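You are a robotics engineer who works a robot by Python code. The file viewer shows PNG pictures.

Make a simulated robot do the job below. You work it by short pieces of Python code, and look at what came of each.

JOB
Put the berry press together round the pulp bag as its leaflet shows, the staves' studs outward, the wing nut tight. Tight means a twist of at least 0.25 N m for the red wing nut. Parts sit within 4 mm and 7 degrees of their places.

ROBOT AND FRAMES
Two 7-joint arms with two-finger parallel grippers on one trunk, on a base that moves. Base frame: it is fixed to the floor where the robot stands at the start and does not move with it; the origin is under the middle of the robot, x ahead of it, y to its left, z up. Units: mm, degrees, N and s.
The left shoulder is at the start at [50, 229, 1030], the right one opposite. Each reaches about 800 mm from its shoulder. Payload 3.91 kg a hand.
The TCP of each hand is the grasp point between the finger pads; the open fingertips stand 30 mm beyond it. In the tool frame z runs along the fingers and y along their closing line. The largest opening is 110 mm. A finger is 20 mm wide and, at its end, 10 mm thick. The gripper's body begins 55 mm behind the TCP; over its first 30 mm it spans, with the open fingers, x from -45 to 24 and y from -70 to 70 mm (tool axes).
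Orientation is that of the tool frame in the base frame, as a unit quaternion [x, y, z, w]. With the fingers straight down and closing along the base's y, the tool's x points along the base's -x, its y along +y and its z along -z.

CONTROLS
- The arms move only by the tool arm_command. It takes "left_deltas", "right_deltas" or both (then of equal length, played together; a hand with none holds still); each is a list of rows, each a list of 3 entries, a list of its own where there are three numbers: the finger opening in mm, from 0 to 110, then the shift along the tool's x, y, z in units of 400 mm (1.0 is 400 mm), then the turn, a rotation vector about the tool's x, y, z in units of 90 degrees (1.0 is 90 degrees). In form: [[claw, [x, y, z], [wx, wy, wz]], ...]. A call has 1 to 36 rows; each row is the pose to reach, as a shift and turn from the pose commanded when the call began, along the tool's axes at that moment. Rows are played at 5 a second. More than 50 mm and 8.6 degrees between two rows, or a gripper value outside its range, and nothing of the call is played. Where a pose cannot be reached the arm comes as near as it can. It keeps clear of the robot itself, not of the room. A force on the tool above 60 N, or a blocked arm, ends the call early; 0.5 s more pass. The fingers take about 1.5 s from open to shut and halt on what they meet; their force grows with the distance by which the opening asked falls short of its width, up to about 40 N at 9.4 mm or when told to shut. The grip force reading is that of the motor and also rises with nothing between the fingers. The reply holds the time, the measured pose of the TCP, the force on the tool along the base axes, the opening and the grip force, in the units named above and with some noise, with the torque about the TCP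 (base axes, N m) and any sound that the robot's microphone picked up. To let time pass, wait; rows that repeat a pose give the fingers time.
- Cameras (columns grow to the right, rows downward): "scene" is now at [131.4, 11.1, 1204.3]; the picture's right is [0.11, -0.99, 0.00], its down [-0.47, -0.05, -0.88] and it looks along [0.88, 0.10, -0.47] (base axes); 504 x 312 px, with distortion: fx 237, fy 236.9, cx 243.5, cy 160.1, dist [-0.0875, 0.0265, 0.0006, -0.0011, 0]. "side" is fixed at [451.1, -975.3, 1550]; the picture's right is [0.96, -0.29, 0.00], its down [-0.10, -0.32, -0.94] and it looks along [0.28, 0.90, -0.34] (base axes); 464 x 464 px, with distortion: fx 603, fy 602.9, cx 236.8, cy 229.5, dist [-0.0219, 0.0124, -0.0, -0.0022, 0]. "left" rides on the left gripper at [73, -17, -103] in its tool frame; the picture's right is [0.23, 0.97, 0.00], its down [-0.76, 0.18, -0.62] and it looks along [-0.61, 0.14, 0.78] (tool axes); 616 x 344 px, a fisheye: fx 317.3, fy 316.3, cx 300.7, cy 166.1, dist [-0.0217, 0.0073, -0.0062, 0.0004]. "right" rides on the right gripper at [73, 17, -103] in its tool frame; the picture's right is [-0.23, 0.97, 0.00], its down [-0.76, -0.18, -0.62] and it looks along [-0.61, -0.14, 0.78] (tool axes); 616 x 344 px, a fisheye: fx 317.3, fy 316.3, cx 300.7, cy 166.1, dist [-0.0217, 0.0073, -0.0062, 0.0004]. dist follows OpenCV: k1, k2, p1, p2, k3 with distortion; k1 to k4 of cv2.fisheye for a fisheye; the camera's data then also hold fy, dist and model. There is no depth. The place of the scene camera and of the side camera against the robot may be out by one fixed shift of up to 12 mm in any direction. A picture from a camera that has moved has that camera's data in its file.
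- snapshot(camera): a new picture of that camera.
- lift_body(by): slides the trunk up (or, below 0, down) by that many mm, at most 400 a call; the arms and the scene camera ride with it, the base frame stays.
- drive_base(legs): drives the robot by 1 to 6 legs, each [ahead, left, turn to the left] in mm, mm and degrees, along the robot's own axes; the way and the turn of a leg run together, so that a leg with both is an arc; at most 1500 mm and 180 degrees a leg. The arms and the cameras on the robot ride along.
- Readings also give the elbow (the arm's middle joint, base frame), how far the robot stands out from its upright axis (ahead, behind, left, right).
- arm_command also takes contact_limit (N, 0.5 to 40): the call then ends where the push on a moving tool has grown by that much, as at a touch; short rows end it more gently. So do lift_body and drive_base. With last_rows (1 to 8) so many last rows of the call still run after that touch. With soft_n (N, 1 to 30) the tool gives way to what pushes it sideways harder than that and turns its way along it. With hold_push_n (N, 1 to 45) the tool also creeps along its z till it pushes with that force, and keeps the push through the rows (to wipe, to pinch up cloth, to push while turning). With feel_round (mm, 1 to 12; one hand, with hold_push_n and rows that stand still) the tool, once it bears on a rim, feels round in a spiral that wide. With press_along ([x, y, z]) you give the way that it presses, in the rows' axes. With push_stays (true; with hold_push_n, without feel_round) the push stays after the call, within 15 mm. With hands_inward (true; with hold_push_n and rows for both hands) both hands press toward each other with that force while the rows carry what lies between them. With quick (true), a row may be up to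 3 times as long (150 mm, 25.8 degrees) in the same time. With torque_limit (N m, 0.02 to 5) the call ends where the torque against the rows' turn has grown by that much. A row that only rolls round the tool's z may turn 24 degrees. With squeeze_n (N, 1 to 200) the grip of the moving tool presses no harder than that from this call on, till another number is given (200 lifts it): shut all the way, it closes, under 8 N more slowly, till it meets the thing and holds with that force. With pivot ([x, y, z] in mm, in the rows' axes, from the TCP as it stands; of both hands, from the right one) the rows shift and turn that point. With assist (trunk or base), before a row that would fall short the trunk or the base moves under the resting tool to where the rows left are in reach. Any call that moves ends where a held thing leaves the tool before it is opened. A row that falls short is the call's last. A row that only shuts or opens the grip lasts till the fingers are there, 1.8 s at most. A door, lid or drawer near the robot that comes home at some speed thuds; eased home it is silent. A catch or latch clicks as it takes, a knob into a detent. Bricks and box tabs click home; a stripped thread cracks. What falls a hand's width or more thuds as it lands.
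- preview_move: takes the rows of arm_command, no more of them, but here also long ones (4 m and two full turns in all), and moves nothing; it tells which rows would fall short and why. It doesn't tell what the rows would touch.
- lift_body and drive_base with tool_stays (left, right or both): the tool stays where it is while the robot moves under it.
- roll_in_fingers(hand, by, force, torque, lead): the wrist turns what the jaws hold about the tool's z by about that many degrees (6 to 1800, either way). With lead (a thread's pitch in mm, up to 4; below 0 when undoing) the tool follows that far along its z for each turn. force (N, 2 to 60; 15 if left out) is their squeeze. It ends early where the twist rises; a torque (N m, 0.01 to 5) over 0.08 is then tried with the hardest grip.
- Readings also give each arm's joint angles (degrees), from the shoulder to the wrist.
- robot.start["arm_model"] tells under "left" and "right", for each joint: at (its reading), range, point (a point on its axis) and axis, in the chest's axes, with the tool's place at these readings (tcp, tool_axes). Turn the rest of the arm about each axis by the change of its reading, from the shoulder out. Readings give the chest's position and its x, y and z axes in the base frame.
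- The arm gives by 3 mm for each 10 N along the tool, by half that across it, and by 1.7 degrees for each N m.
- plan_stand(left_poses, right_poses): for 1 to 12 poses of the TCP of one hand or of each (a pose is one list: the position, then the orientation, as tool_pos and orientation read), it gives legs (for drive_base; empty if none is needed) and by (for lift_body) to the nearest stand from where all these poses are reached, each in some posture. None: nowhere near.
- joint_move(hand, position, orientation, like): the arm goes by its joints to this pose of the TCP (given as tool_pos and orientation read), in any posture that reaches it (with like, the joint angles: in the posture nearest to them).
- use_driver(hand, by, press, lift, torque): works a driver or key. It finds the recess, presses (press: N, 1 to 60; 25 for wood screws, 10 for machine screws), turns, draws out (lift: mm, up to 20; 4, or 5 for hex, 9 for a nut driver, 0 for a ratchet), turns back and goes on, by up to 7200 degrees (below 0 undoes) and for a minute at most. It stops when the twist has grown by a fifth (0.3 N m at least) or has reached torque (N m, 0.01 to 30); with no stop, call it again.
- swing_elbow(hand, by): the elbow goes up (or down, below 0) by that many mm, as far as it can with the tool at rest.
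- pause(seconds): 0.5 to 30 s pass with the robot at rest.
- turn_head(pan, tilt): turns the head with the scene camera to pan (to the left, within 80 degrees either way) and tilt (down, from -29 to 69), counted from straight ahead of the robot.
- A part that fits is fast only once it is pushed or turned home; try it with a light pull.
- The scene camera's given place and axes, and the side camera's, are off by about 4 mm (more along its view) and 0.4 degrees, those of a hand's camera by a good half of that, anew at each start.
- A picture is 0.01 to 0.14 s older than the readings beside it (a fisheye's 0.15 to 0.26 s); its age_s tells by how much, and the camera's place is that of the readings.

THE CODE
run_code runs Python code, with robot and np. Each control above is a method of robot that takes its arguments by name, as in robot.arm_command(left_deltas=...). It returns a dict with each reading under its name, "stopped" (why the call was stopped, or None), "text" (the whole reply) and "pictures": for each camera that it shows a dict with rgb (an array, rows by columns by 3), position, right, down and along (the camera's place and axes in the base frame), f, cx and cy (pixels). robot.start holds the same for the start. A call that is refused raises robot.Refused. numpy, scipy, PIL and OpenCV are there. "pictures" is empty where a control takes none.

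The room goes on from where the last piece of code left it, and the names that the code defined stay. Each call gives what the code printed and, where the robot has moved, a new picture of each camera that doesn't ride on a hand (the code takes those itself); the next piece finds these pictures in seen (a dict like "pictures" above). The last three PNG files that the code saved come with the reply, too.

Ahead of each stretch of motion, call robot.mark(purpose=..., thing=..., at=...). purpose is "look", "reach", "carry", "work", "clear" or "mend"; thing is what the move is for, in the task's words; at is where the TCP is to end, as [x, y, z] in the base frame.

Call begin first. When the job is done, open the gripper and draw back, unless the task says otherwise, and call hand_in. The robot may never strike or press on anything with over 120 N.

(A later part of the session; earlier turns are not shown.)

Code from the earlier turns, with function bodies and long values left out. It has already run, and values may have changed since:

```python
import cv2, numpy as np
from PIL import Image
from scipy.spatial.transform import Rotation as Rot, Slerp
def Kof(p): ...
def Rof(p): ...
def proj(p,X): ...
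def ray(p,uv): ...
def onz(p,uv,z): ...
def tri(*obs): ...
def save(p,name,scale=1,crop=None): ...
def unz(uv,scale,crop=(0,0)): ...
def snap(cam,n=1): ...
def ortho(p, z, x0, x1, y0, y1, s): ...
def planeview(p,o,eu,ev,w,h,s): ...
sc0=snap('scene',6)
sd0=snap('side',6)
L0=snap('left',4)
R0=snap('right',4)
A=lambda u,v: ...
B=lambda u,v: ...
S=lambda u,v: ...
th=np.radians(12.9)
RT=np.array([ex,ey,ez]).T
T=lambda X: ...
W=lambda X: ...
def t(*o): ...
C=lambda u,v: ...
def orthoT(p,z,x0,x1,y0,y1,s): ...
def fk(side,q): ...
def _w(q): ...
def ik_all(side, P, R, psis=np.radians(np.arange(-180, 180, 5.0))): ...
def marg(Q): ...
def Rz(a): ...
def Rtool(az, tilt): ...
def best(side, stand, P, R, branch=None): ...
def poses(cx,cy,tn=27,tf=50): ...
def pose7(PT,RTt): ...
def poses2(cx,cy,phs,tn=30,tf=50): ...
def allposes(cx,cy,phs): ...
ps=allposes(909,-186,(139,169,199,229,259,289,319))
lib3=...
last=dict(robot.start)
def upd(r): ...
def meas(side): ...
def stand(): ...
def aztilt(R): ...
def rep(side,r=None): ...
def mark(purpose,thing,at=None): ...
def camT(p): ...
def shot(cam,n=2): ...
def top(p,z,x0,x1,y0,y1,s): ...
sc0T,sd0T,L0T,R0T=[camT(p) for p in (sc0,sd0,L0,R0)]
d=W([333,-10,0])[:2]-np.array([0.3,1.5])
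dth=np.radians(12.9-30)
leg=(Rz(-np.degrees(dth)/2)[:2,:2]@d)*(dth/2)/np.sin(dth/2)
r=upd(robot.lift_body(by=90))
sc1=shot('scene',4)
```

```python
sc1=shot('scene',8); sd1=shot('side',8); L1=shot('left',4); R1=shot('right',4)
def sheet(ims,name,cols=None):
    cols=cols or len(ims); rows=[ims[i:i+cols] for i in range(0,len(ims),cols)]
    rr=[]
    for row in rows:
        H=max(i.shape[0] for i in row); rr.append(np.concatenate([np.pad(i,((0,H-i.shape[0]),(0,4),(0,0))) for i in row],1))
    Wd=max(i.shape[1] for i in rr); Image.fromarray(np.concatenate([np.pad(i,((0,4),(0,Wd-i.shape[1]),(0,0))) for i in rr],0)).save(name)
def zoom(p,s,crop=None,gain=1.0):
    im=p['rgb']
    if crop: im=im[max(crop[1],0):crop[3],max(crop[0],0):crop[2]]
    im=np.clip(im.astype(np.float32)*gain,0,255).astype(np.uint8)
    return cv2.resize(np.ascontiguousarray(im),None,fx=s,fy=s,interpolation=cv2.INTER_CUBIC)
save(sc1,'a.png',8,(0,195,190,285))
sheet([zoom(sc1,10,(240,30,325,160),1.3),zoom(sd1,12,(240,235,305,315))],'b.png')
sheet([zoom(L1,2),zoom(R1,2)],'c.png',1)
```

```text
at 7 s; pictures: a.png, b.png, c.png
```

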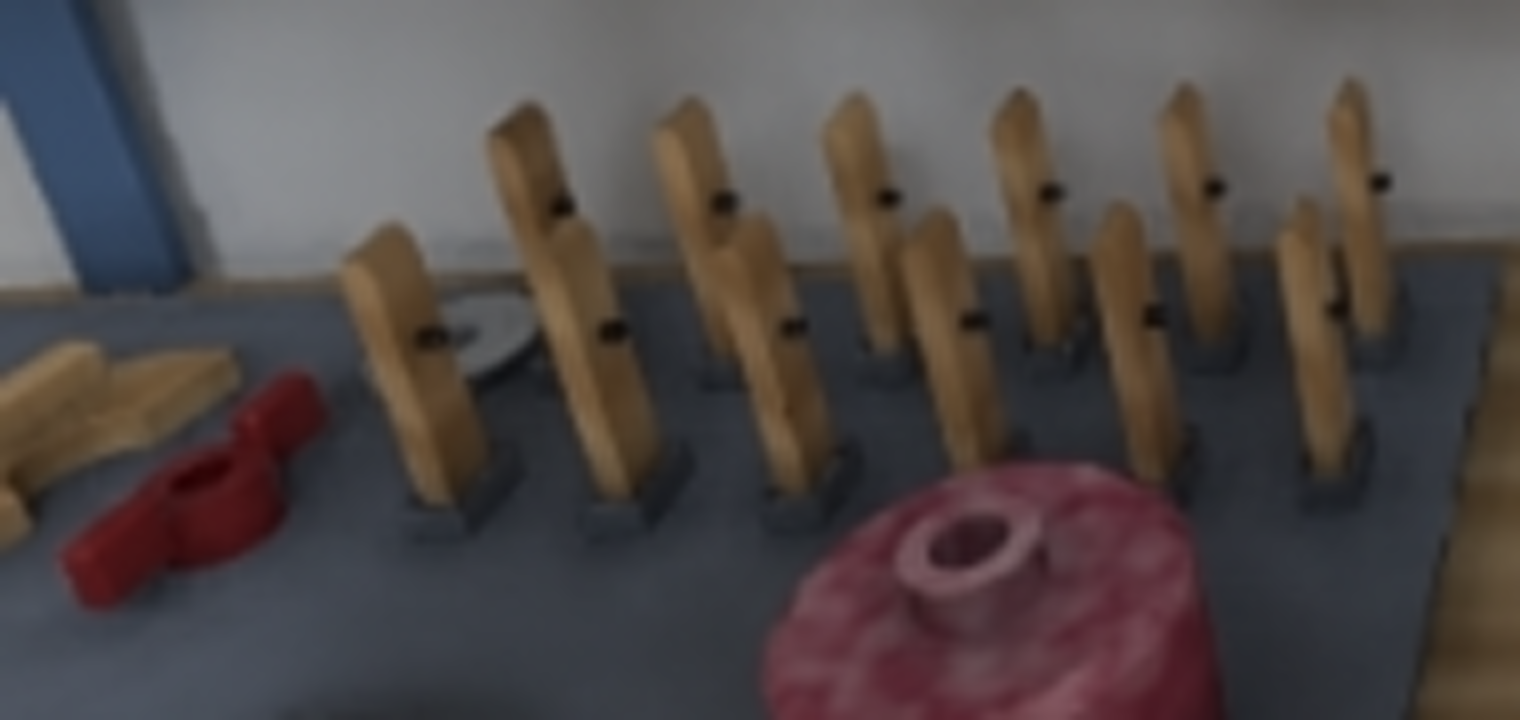

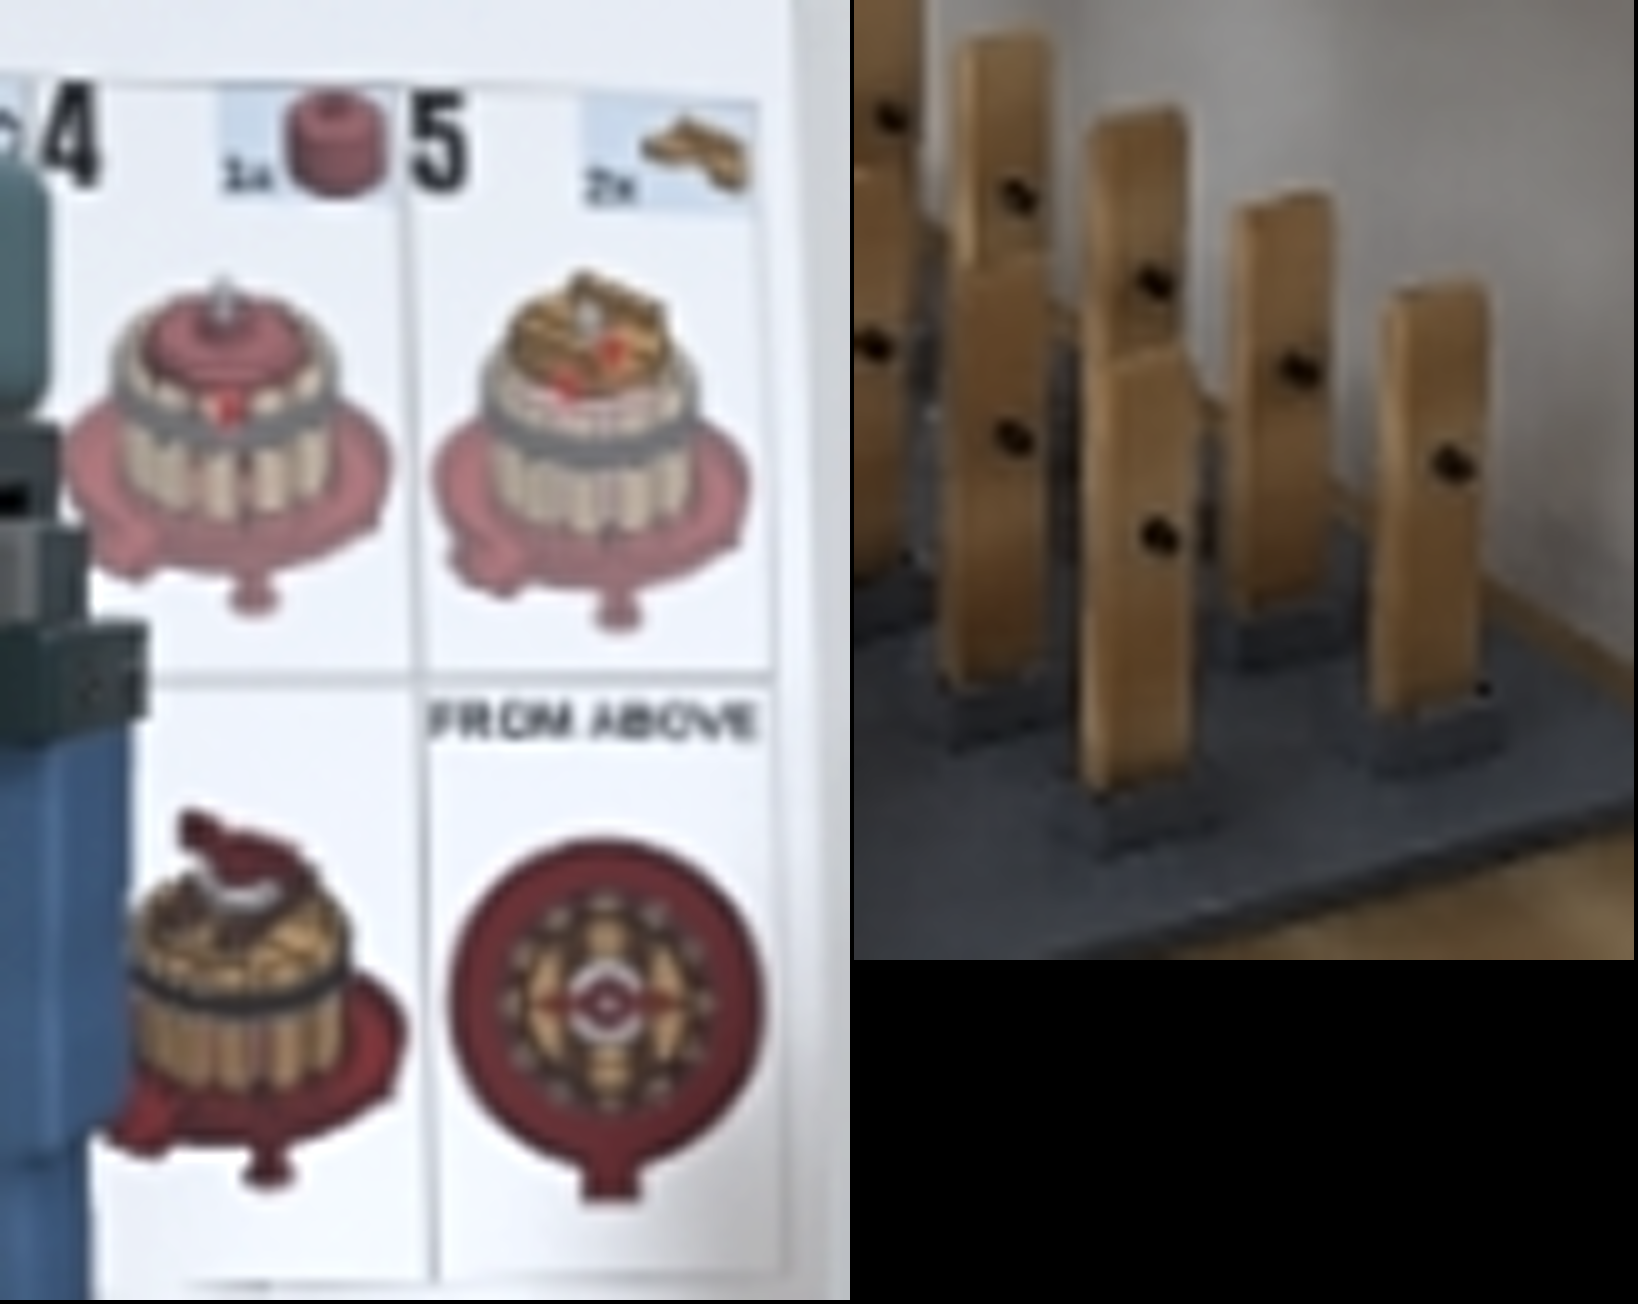

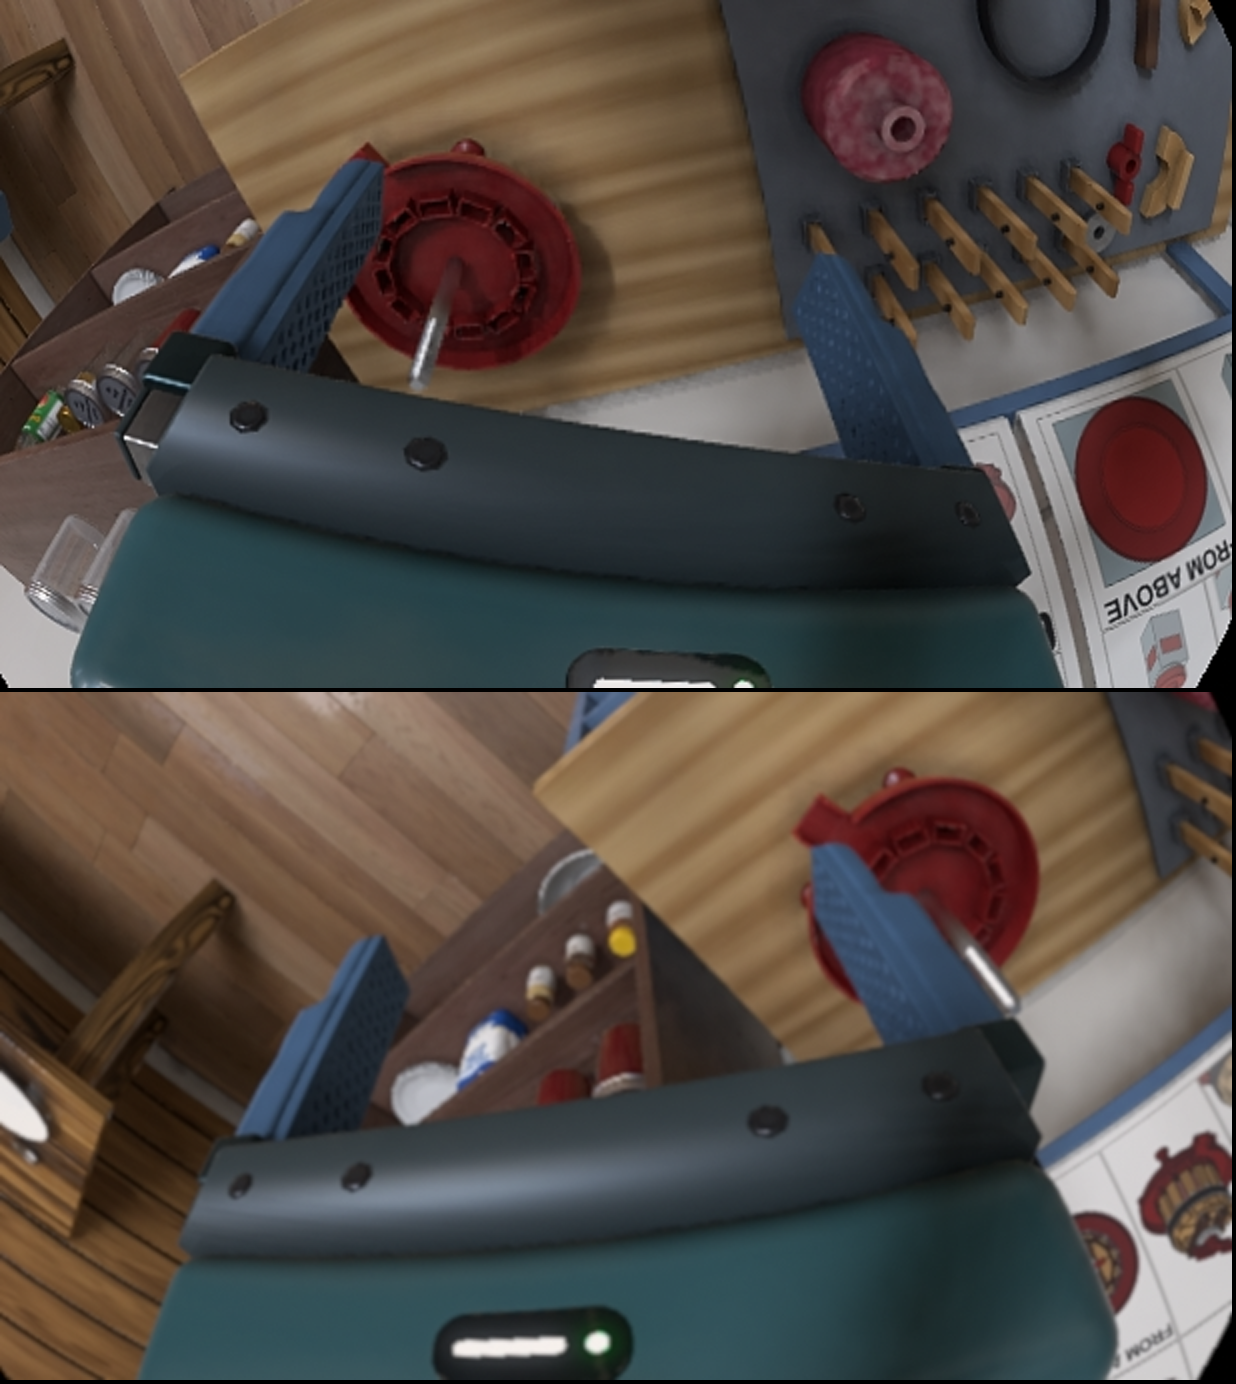

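```python
lib4=r'''
CAM={'left':np.array([73,-17,-103.]),'right':np.array([73,17,-103.])}
cmd={}; gapc={'left':110.,'right':110.}
def sync(side): cmd[side]=meas(side)
def gen(P0,R0,g0,wps,v=40.,w=7.6,sm=1.6,n=None):
    # wps: (P,R,gap[,v]); None keeps the value. Returns a list of (P,R,gap), one per row, corners rounded, eased at the ends
    Ps=[np.array(P0,float)]; Rs=[R0]; gs=[g0]; ts=[0.]
    for wp in wps:
        P=Ps[-1] if wp[0] is None else np.array(wp[0],float); R=Rs[-1] if wp[1] is None else wp[1]; g=gs[-1] if wp[2] is None else wp[2]
        vv=wp[3] if len(wp)>3 else v
        dt=max(np.linalg.norm(P-Ps[-1])/vv,np.degrees(Rot.from_matrix(Rs[-1].T@R).magnitude())/w,abs(g-gs[-1])/14,0.05)
        Ps.append(P);Rs.append(R);gs.append(g);ts.append(ts[-1]+dt)
    Ps=np.array(Ps); sl=Slerp(ts,Rot.from_matrix(np.array(Rs))); Tt=ts[-1]+sm
    N=n or int(np.ceil(Tt-1e-6)); out=[]
    for k in range(1,N+1):
        tt=np.clip(Tt*k/N-np.linspace(0,sm,15),0,ts[-1])
        P=np.array([np.interp(tt,ts,Ps[:,i]).mean() for i in range(3)]); out.append((P,sl(tt).mean().as_matrix(),float(np.interp(tt,ts,gs).mean())))
    return out
def torows(P0,R0,seq):
    rows=[]; prev=np.zeros(3)
    for P,R,g in seq:
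        rv=Rot.from_matrix(R0.T@R).as_rotvec(); a=np.linalg.norm(rv)
        if a>1e-6:
            alt=rv*(a-2*np.pi)/a
            if np.linalg.norm(alt-prev)<np.linalg.norm(rv-prev): rv=alt
        prev=rv
        rows.append([float(np.clip(g,0,110)),[float(x) for x in R0.T@(P-P0)/400],[float(x) for x in rv/(np.pi/2)]])
    return rows
def preview(side,wps,**kw):
    P0,R0=cmd[side]; seq=gen(P0,R0,gapc[side],wps,**kw)
    n=len(seq)
    if n>36: seq=[seq[int(i)] for i in np.linspace(0,n-1,36).round()]
    r=robot.preview_move(**{side+'_deltas':torows(P0,R0,seq)}); print(n,'rows:',r['text']); return r
def play(side,seq,quiet=False,**opt):
    r=None
    k=int(np.ceil(len(seq)/36)); m=int(np.ceil(len(seq)/k))
    for i in range(0,len(seq),m):
        s=seq[i:i+m]; P0,R0=cmd[side]
        r=upd(robot.arm_command(**{side+'_deltas':torows(P0,R0,s)},**opt))
        gapc[side]=s[-1][2]
        if r['stopped'] or any(o in opt for o in ('hold_push_n','soft_n')): sync(side)
        else: cmd[side]=(s[-1][0],s[-1][1])
        if r['stopped']: break
    if not quiet or r['stopped']: rep(side,r)
    return r
def go(side,wps,v=40.,w=7.6,sm=1.6,hold=0,quiet=False,**opt):
    P0,R0=cmd[side]; seq=gen(P0,R0,gapc[side],wps,v=v,w=w,sm=sm); seq+= [seq[-1]]*hold
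    r=play(side,seq,quiet=quiet,**opt)
    if not r['stopped'] and not quiet:
        P,R=meas(side); print('    err',(P-seq[-1][0]).round(1),np.degrees(Rot.from_matrix(R@seq[-1][1].T).as_rotvec()).round(2),'rows',len(seq))
    return r
def grip(side,g,**opt):
    P0,R0=cmd[side]; return play(side,[(P0,R0,g)],**opt)
def vcam(side,P,R):
    ref=L1 if side=='left' else R1; P0,R0=ref['tool']; q=dict(ref); D=R@R0.T
    q['position']=P+D@(ref['position']-P0)
    for k in ('right','down','along'): q[k]=D@ref[k]
    return q
'''
open('lib4.py','w').write(lib4); exec(lib4)
sync('left'); sync('right')
Z=lambda u,v:unz((u,v),2)
Zr=lambda u,v:unz((u,v-692),2)
print('rod top',tri((L1,Z(420,384)),(R1,Zr(1014,1005))), tri((sc1,A(880,618)),(sd0T,B(1141,398))),tri((L1,Z(420,384)),(sd0T,B(1141,398))))
print('bag neck',tri((L1,Z(903,127)),(sd0T,B(598,307))),tri((sc1,unz((970,543),8,(0,195))),(sd0T,B(598,307))))
print('leaflet tr',tri((sc1,A(957,80)),(sd0T,unz((1417,230),5,(160,40)))),'br',tri((sc1,A(969,478)),(sd0T,unz((1130,1115),5,(160,40)))))
print('from above',tri((sc1,A(902,389)),(sd0T,unz((1085,883),5,(160,40)))),'step7',tri((sc1,A(565,394)),(sd0T,unz((675,712),5,(160,40)))))
print('shelf',tri((sc1,A(971,501)),(sd0T,S(1162,818))))
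```

```text
rod top (array([ 918.74, -190.62, 1006.25]), [1.67, 1.78]) (array([ 909.94, -184.98, 1030.23]), [0.37, 0.42]) (array([ 910.21, -181.24, 1026.63]), [2.68, 1.82])
bag neck (array([852.  , 179.99, 944.39]), [1.62, 0.92]) (array([862.06, 195.61, 936.55]), [0.3, 0.24])
leaflet tr (array([1096.98, -280.88, 1430.1 ]), [0.21, 0.28]) br (array([ 993.75, -281.39, 1107.6 ]), [0.55, 0.73])
from above (array([1015.84, -223.85, 1180.02]), [0.54, 0.69]) step7 (array([1014.13,   51.01, 1183.02]), [0.0, 0.0])
shelf (array([ 994.91, -285.83, 1087.51]), [0.02, 0.02])
at 7 s; pictures: none, as the robot has not moved
```

```python
sheet([zoom(L1,6,(350,0,616,180),1.4)],'a.png')
sheet([zoom(R1,6,(380,0,616,180),1.4)],'b.png')
sheet([zoom(L1,8,(160,60,310,200),1.5)],'c.png')
```

```text
at 7 s; pictures: a.png, b.png, c.png
```

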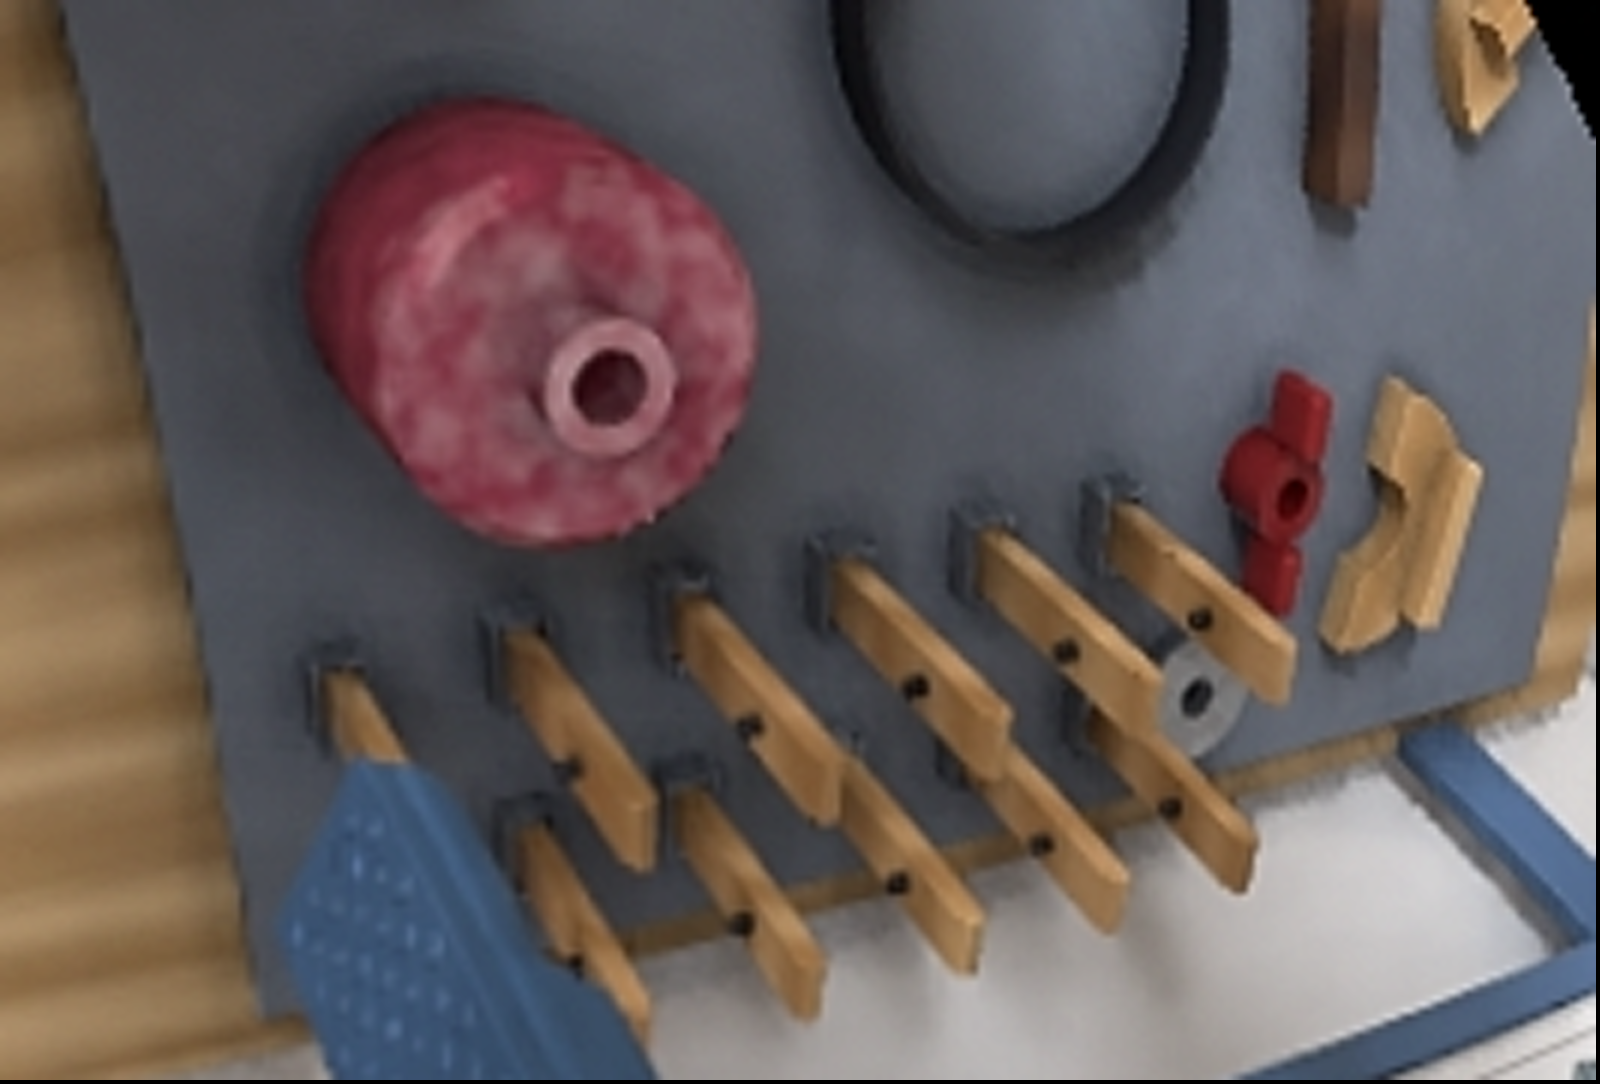

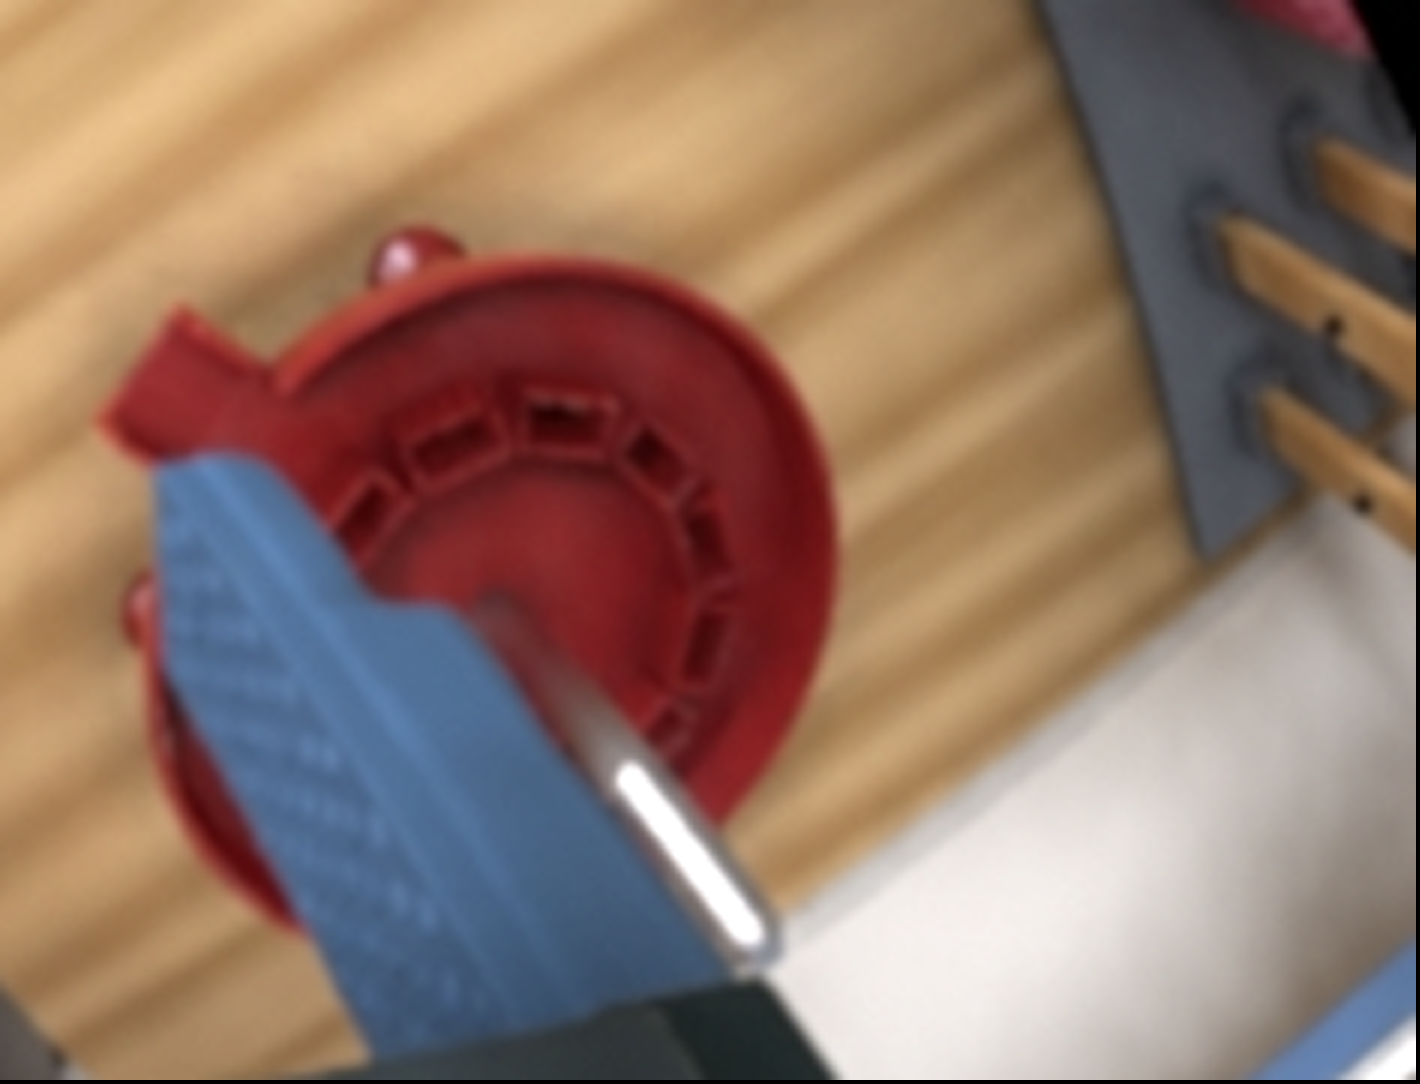

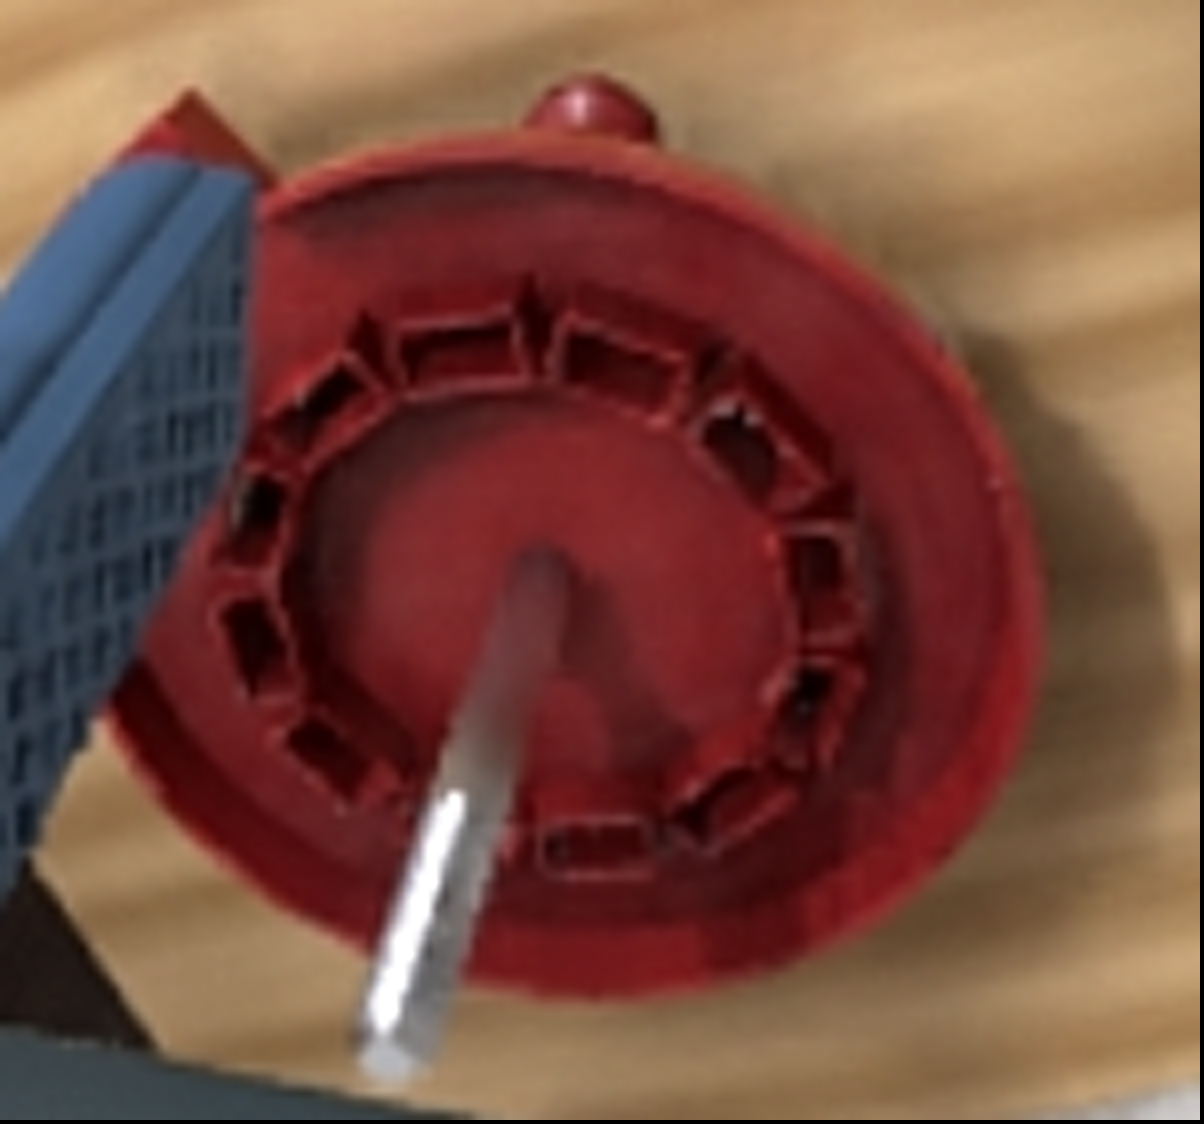

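```python
lib5=r'''
from scipy.optimize import least_squares
PIC={}; OBS=[]; MNT={k:np.zeros(6) for k in ('scene','side','left','right')}; SHIFT=np.zeros(3); PT={}; PNZ={}
def addpic(n,p,kind): p['kind']=kind; p['name']=n; PIC[n]=p; return p
def fix(p,mnt=None,shift=None,nz=None):
    kind=p['kind']; m=(MNT if mnt is None else mnt)[kind]; sh=SHIFT if shift is None else shift
    if '_R' not in p: p['_R']=Rof(p)
    R=p['_R']; q=dict(p); pos=p['position']+R@m[:3]+(sh if kind in('scene','side') else 0)
    R2=R@Rot.from_rotvec(np.radians(m[3:])).as_matrix()
    if nz is None: nz=PNZ.get(p.get('name'))
    if nz is not None: pos=pos+nz[:3]; R2=Rot.from_rotvec(np.radians(nz[3:])).as_matrix()@R2
    q['position']=pos; q['right'],q['down'],q['along']=R2.T; q.pop('_R'); return q
def ob(pic,sig=0.5,**kw):
    for k,v in kw.items():
        OBS[:]=[o for o in OBS if not(o[0]==pic and o[1]==k)]; OBS.append((pic,k,np.array(v,float),sig))
def ba(extra=None,show=True):
    global SHIFT
    names=sorted({o[1] for o in OBS if sum(x[1]==o[1] for x in OBS)>1}); pics=sorted({o[0] for o in OBS}); kinds=list(MNT)
    X0=[PT[n] if n in PT else tri(*[(fix(PIC[o[0]]),o[2]) for o in OBS if o[1]==n])[0] for n in names]
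    by={p:[o for o in OBS if o[0]==p and o[1] in names] for p in pics}
    x0=np.concatenate([MNT[k] for k in kinds]+[SHIFT]+[PNZ.get(p,np.zeros(6)) for p in pics]+X0)
    def un(x):
        return {k:x[6*i:6*i+6] for i,k in enumerate(kinds)},x[24:27],{p:x[27+6*i:33+6*i] for i,p in enumerate(pics)},dict(zip(names,x[27+6*len(pics):].reshape(-1,3)))
    def f(x):
        m,sh,nz,pt=un(x); r=[]
        for k in kinds: r+=[m[k]/(np.array([2.5,2.5,4,.3,.3,.3])*(1 if k in('scene','side') else .6))]
        r+=[sh/7]
        for p in pics:
            r+=[nz[p]/(np.array([.7,.7,.7,.06,.06,.06])*(0.02 if PIC[p]['kind']=='side' else 1))]
            if by[p]:
                q=fix(PIC[p],m,sh,nz[p]); e=(proj(q,[pt[o[1]] for o in by[p]])-[o[2] for o in by[p]])/np.array([o[3] for o in by[p]])[:,None]; r+=[e.ravel()]
        if extra: r+=[np.ravel(extra(pt,m))]
        return np.concatenate(r)
    s=least_squares(f,x0,loss='soft_l1',f_scale=2.,x_scale='jac',max_nfev=40)
    m,sh,nz,pt=un(s.x); MNT.update(m); SHIFT=sh; PNZ.update(nz); PT.update(pt)
    sd=np.sqrt(np.diag(np.linalg.pinv(s.jac.T@s.jac))); ms,_,_,ps=un(sd)
    if show:
        print('cost',s.cost,'shift',SHIFT)
        for k in kinds: print(k,MNT[k],'+-',ms[k])
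        for n in names: print(n,PT[n].round(1),'+-',ps[n].round(1),{o[0]:float(np.linalg.norm(proj(fix(PIC[o[0]]),PT[n])[0]-o[2]).round(1)) for o in OBS if o[1]==n})
def blob(p,uv,r=3):
    g=p['rgb'].astype(float).sum(2); u,v=np.round(uv).astype(int); w=g[v-r:v+r+1,u-r:u+r+1]
    lo=w.min(); hi=np.percentile(w,55); k=np.clip(lo+0.75*(hi-lo)-w,0,None); yy,xx=np.mgrid[-r:r+1,-r:r+1]
    return np.array([u+(k*xx).sum()/k.sum(),v+(k*yy).sum()/k.sum()])
'''
open('lib5.py','w').write(lib5); exec(lib5)
for n,p,k in (('sc0',sc0T,'scene'),('sc1',sc1,'scene'),('sd',sd0T,'side'),('L0',L0T,'left'),('L1',L1,'left'),('R0',R0T,'right'),('R1',R1,'right')): addpic(n,p,k)
a=lambda u,v:unz((u,v),6,(350,0)); b=lambda u,v:unz((u,v),6,(380,0)); c=lambda u,v:unz((u,v),8,(160,60)); e=lambda u,v:unz((u,v),8,(0,195))
bl=lambda p,uv:blob(p,uv,2)
ob('L1',0.4,n1=a(568,770),n2=a(750,727),n3=a(917,688),n4=a(1067,652),n5=a(1201,620),f1=a(574,967),f2=a(741,924),f3=a(897,884),f4=a(1041,845),f5=a(1170,807),neck=a(610,385),wash=a(1196,697),nut=a(1292,495),rod=c(391,1062))
ob('L1',0.7,matfr=a(263,1020),matfl=a(1530,682),tabr=Z(179,76))
ob('R1',0.5,n0=b(1332,327),f0=b(1361,503))
ob('R1',0.9,matfr=b(1210,558),rod=b(755,958),tabr=Zr(535,789))
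ob('sc1',0.35,**{k:e(*v) for k,v in dict(n0=(1338,310),n1=(1155,316),n2=(974,321),n3=(794,326),n4=(613,332),n5=(431,337),f0=(1381,182),f1=(1214,187),f2=(1051,192),f3=(888,197),f4=(725,202),f5=(562,206),neck=(970,544),nut=(205,475)).items()})
ob('sc1',0.7,matfr=e(1505,258),rod=A(880,617))
ob('sd',0.35,**{k:bl(sd0T,B(*v)) for k,v in dict(n0=(878,348),n1=(817,307),n2=(759,268),n3=(704,232),n4=(652,197),n5=(604,164),f0=(999,318),f1=(936,279),f2=(876,243),f3=(819,206),f4=(765,174),f5=(715,143)).items()})
ob('sd',0.5,neck=B(598,307),nut=B(529,194),rod=B(1141,398))
ob('sd',0.8,matfr=B(1120,445),matnr=B(347,660),matfl=B(580,93),lidr=B(435,978),lidy=B(357,880),lidl=B(287,792))
ob('sc0',0.6,rod=A(800,277),matnr=A(540,556),matfr=A(575,385),neck=A(453,385),tabr=A(1048,550),lidr=A(526,693),lidy=A(438,700),lidl=A(349,706))
ob('L0',0.7,matnr=Z(557,356),lidr=Z(610,274),lidy=Z(691,275),lidl=Z(769,275),tabr=Z(126,312))
ob('R0',0.8,matnr=Z(1045,260),lidr=Z(981,187),lidy=Z(1044,163),lidl=Z(1100,142),tabr=Z(533,395),neck=Z(1156,430))
ba()
```

```text
cost 51.447259565360454 shift [  1.71  -3.32 -17.27]
scene [-0.81  0.61  1.39 -0.18  0.19 -0.02] +- [2.31 2.26 3.19 0.2  0.18 0.15]
side [ 0.96  1.58 -1.39  0.03  0.02 -0.02] +- [2.4  2.43 3.45 0.13 0.14 0.2 ]
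left [-0.62 -1.2   0.75  0.05 -0.08  0.2 ] +- [1.38 1.46 2.01 0.14 0.14 0.13]
right [ 0.3   0.89 -3.66 -0.17 -0.   -0.26] +- [1.34 1.4  2.38 0.16 0.14 0.15]
f0 [1062.7  119.6  895.9] +- [3.4 2.5 3.2] {'R1': 0.1, 'sc1': 0.0, 'sd': 0.1}
f1 [1063.3  180.3  895.7] +- [3.5 2.5 3.3] {'L1': 0.2, 'sc1': 0.1, 'sd': 0.1}
f2 [1063.   239.5  896. ] +- [3.7 2.9 3.4] {'L1': 0.1, 'sc1': 0.2, 'sd': 0.1}
f3 [1062.   298.4  897.4] +- [4.  3.4 3.6] {'L1': 0.1, 'sc1': 0.1, 'sd': 0.0}
f4 [1062.9  358.7  896.7] +- [4.3 4.1 3.9] {'L1': 0.1, 'sc1': 0.1, 'sd': 0.1}
f5 [1062.2  417.7  897.1] +- [4.7 4.8 4.2] {'L1': 0.2, 'sc1': 0.2, 'sd': 0.1}
lidl [739.8 337.1 593.9] +- [4.  3.6 5.2] {'sd': 0.3, 'sc0': 0.2, 'L0': 0.1, 'R0': 0.5}
lidr [740.3 139.1 594.2] +- [3.5 2.6 4.5] {'sd': 0.5, 'sc0': 0.3, 'L0': 0.2, 'R0': 0.5}
lidy [740.2 238.1 594.2] +- [3.7 3.  4.8] {'sd': 0.5, 'sc0': 0.3, 'L0': 0.5, 'R0': 0.4}
matfl [1124.4  730.8  819.6] +- [11.4 17.9 10.7] {'L1': 0.9, 'sd': 1.8}
matfr [1120.    89.   820.5] +- [4.1 2.5 3.8] {'L1': 0.2, 'R1': 1.5, 'sc1': 0.4, 'sd': 0.9, 'sc0': 0.5}
matnr [678.9  89.7 819.9] +- [2.9 2.  3.2] {'sd': 0.6, 'sc0': 0.7, 'L0': 0.2, 'R0': 1.0}
n0 [987.9 120.  895.8] +- [3.1 2.4 3.1] {'R1': 0.1, 'sc1': 0.1, 'sd': 0.1}
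n1 [988.5 180.  895.7] +- [3.1 2.5 3.3] {'L1': 0.1, 'sc1': 0.2, 'sd': 0.0}
n2 [988.2 239.9 896.2] +- [3.4 2.8 3.5] {'L1': 0.1, 'sc1': 0.1, 'sd': 0.2}
n3 [988.  299.3 896.9] +- [3.6 3.4 3.7] {'L1': 0.2, 'sc1': 0.1, 'sd': 0.2}
n4 [988.3 359.2 896.6] +- [3.9 4.  3.9] {'L1': 0.1, 'sc1': 0.1, 'sd': 0.1}
n5 [987.3 418.  897.6] +- [4.2 4.8 4.2] {'L1': 0.2, 'sc1': 0.1, 'sd': 0.1}
neck [861.1 189.1 920.2] +- [2.5 2.2 3. ] {'L1': 0.4, 'sc1': 0.3, 'sd': 1.1, 'sc0': 0.6, 'R0': 0.8}
nut [977.2 499.1 853.4] +- [4.5 5.9 4.9] {'L1': 0.2, 'sc1': 0.1, 'sd': 0.0}
rod [ 913.6 -190.3 1012.1] +- [2.2 1.9 2.4] {'L1': 0.2, 'R1': 1.8, 'sc1': 0.8, 'sd': 0.5, 'sc0': 0.3}
tabr [ 643.9 -388.7  802.1] +- [2.4 2.4 4.7] {'L1': 3.1, 'R1': 0.5, 'sc0': 3.0, 'L0': 1.9, 'R0': 4.5}
at 7 s; pictures: none, as the robot has not moved
```

```python
mask=np.zeros((344,616),np.uint8)
cv2.fillPoly(mask,[np.array([(30,344),(55,215),(70,170),(95,160),(180,75),(197,75),(195,120),(165,185),(415,225),(392,155),(405,122),(425,125),(495,230),(520,280),(540,344)],np.int32)],1)
def visible(q,X):
    uv=proj(q,X); ok=(uv[:,0]>5)&(uv[:,0]<605)&(uv[:,1]>3)&(uv[:,1]<330)
    i=np.clip(uv.round().astype(int),0,[615,343]); return ok&(mask[i[:,1],i[:,0]]==0),uv
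pan=np.array([[1020,-228+dy,1162+dz] for dy in (-45,0,45) for dz in (-50,45)])
st=stand(); out=[]
for x in (780,820,860):
  for y in (-160,-120,-80,-40):
    for z in (1100,1140,1180,1220):
      for az in (90,105,120,135):
        for tl in (0,10,20,30,40):
            R=Rtool(az,tl); P=np.array([x,y,z],float); q=vcam('left',P,R); ok,uv=visible(q,pan)
            if ok.all(): out.append((round(float(np.linalg.norm(q['position']-pan.mean(0)))),x,y,z,az,tl,np.ptp(uv,axis=0).round()))
out.sort(key=lambda o:o[0]+2*o[5])
for o in out[:25]: print(o,best('left',st,o[1:4],Rtool(o[4],o[5]))[0].__round__(0))
```

```text
(337, 780, -160, 1220, 90, 20, array([ 83., 125.])) 31.0
(303, 820, -160, 1220, 90, 40, array([ 72., 122.])) 43.0
(310, 860, -160, 1220, 135, 40, array([90., 98.])) 40.0
(335, 780, -160, 1220, 90, 30, array([ 77., 120.])) 37.0
(324, 780, -160, 1180, 90, 40, array([ 70., 110.])) 42.0
(327, 860, -120, 1220, 120, 40, array([75., 96.])) 40.0
(331, 860, -120, 1220, 135, 40, array([83., 92.])) 37.0
(333, 780, -160, 1220, 90, 40, array([ 70., 112.])) 43.0
(344, 820, -160, 1220, 135, 40, array([83., 88.])) 37.0
(354, 860, -80, 1220, 120, 40, array([67., 89.])) 40.0
(354, 860, -80, 1220, 135, 40, array([75., 87.])) 36.0
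(358, 780, -120, 1220, 90, 40, array([ 60., 102.])) 42.0
(363, 820, -120, 1220, 135, 40, array([77., 84.])) 37.0
(379, 860, -40, 1220, 105, 40, array([52., 87.])) 38.0
(381, 860, -40, 1220, 135, 40, array([68., 81.])) 35.0
(382, 820, -80, 1220, 120, 40, array([64., 82.])) 37.0
(383, 860, -40, 1220, 120, 40, array([60., 82.])) 39.0
(385, 820, -80, 1220, 135, 40, array([71., 80.])) 35.0
(396, 780, -120, 1220, 135, 40, array([72., 77.])) 34.0
(409, 820, -40, 1220, 120, 40, array([58., 77.])) 35.0
(409, 820, -40, 1220, 135, 40, array([65., 75.])) 32.0
(416, 780, -80, 1220, 135, 40, array([67., 74.])) 29.0
(437, 780, -40, 1220, 120, 40, array([56., 72.])) 28.0
(439, 780, -40, 1220, 135, 40, array([62., 70.])) 26.0
at 7 s; pictures: none, as the robot has not moved
```

```python
wp=[([800,-160,1205],Rtool(90,22),60)]
preview('left',wp)
mark('reach','the press base (by its rod)',[913,-190,995])
r=go('left',wp)
L2=addpic('L2',shot('left',6),'left'); sc2=addpic('sc2',shot('scene',6),'scene')
save(L2,'a.png',2); save(sc2,'b.png',3)
```

```text
10 rows: every row is in reach
left t 9.7 P [ 801.4 -160.1 1204.5] az,tilt,roll (89.9, 22.1, -0.1) F [-0.4 -0.6  0.1] M [-0.01  0.01  0.05] gap 60.3 gf 0.1 q [120  33 -85  82 116 -91  -5] elb [ 761.  181. 1259.] cz 1120.3 stop None
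    ["left joints allow a turn about the tool's z of: [170.0, -200.0]"]
    err [ 1.4 -0.1 -0.5] [-0.06  0.1  -0.09] rows 10
at 10 s; pictures: scene, side, a.png, b.png
```

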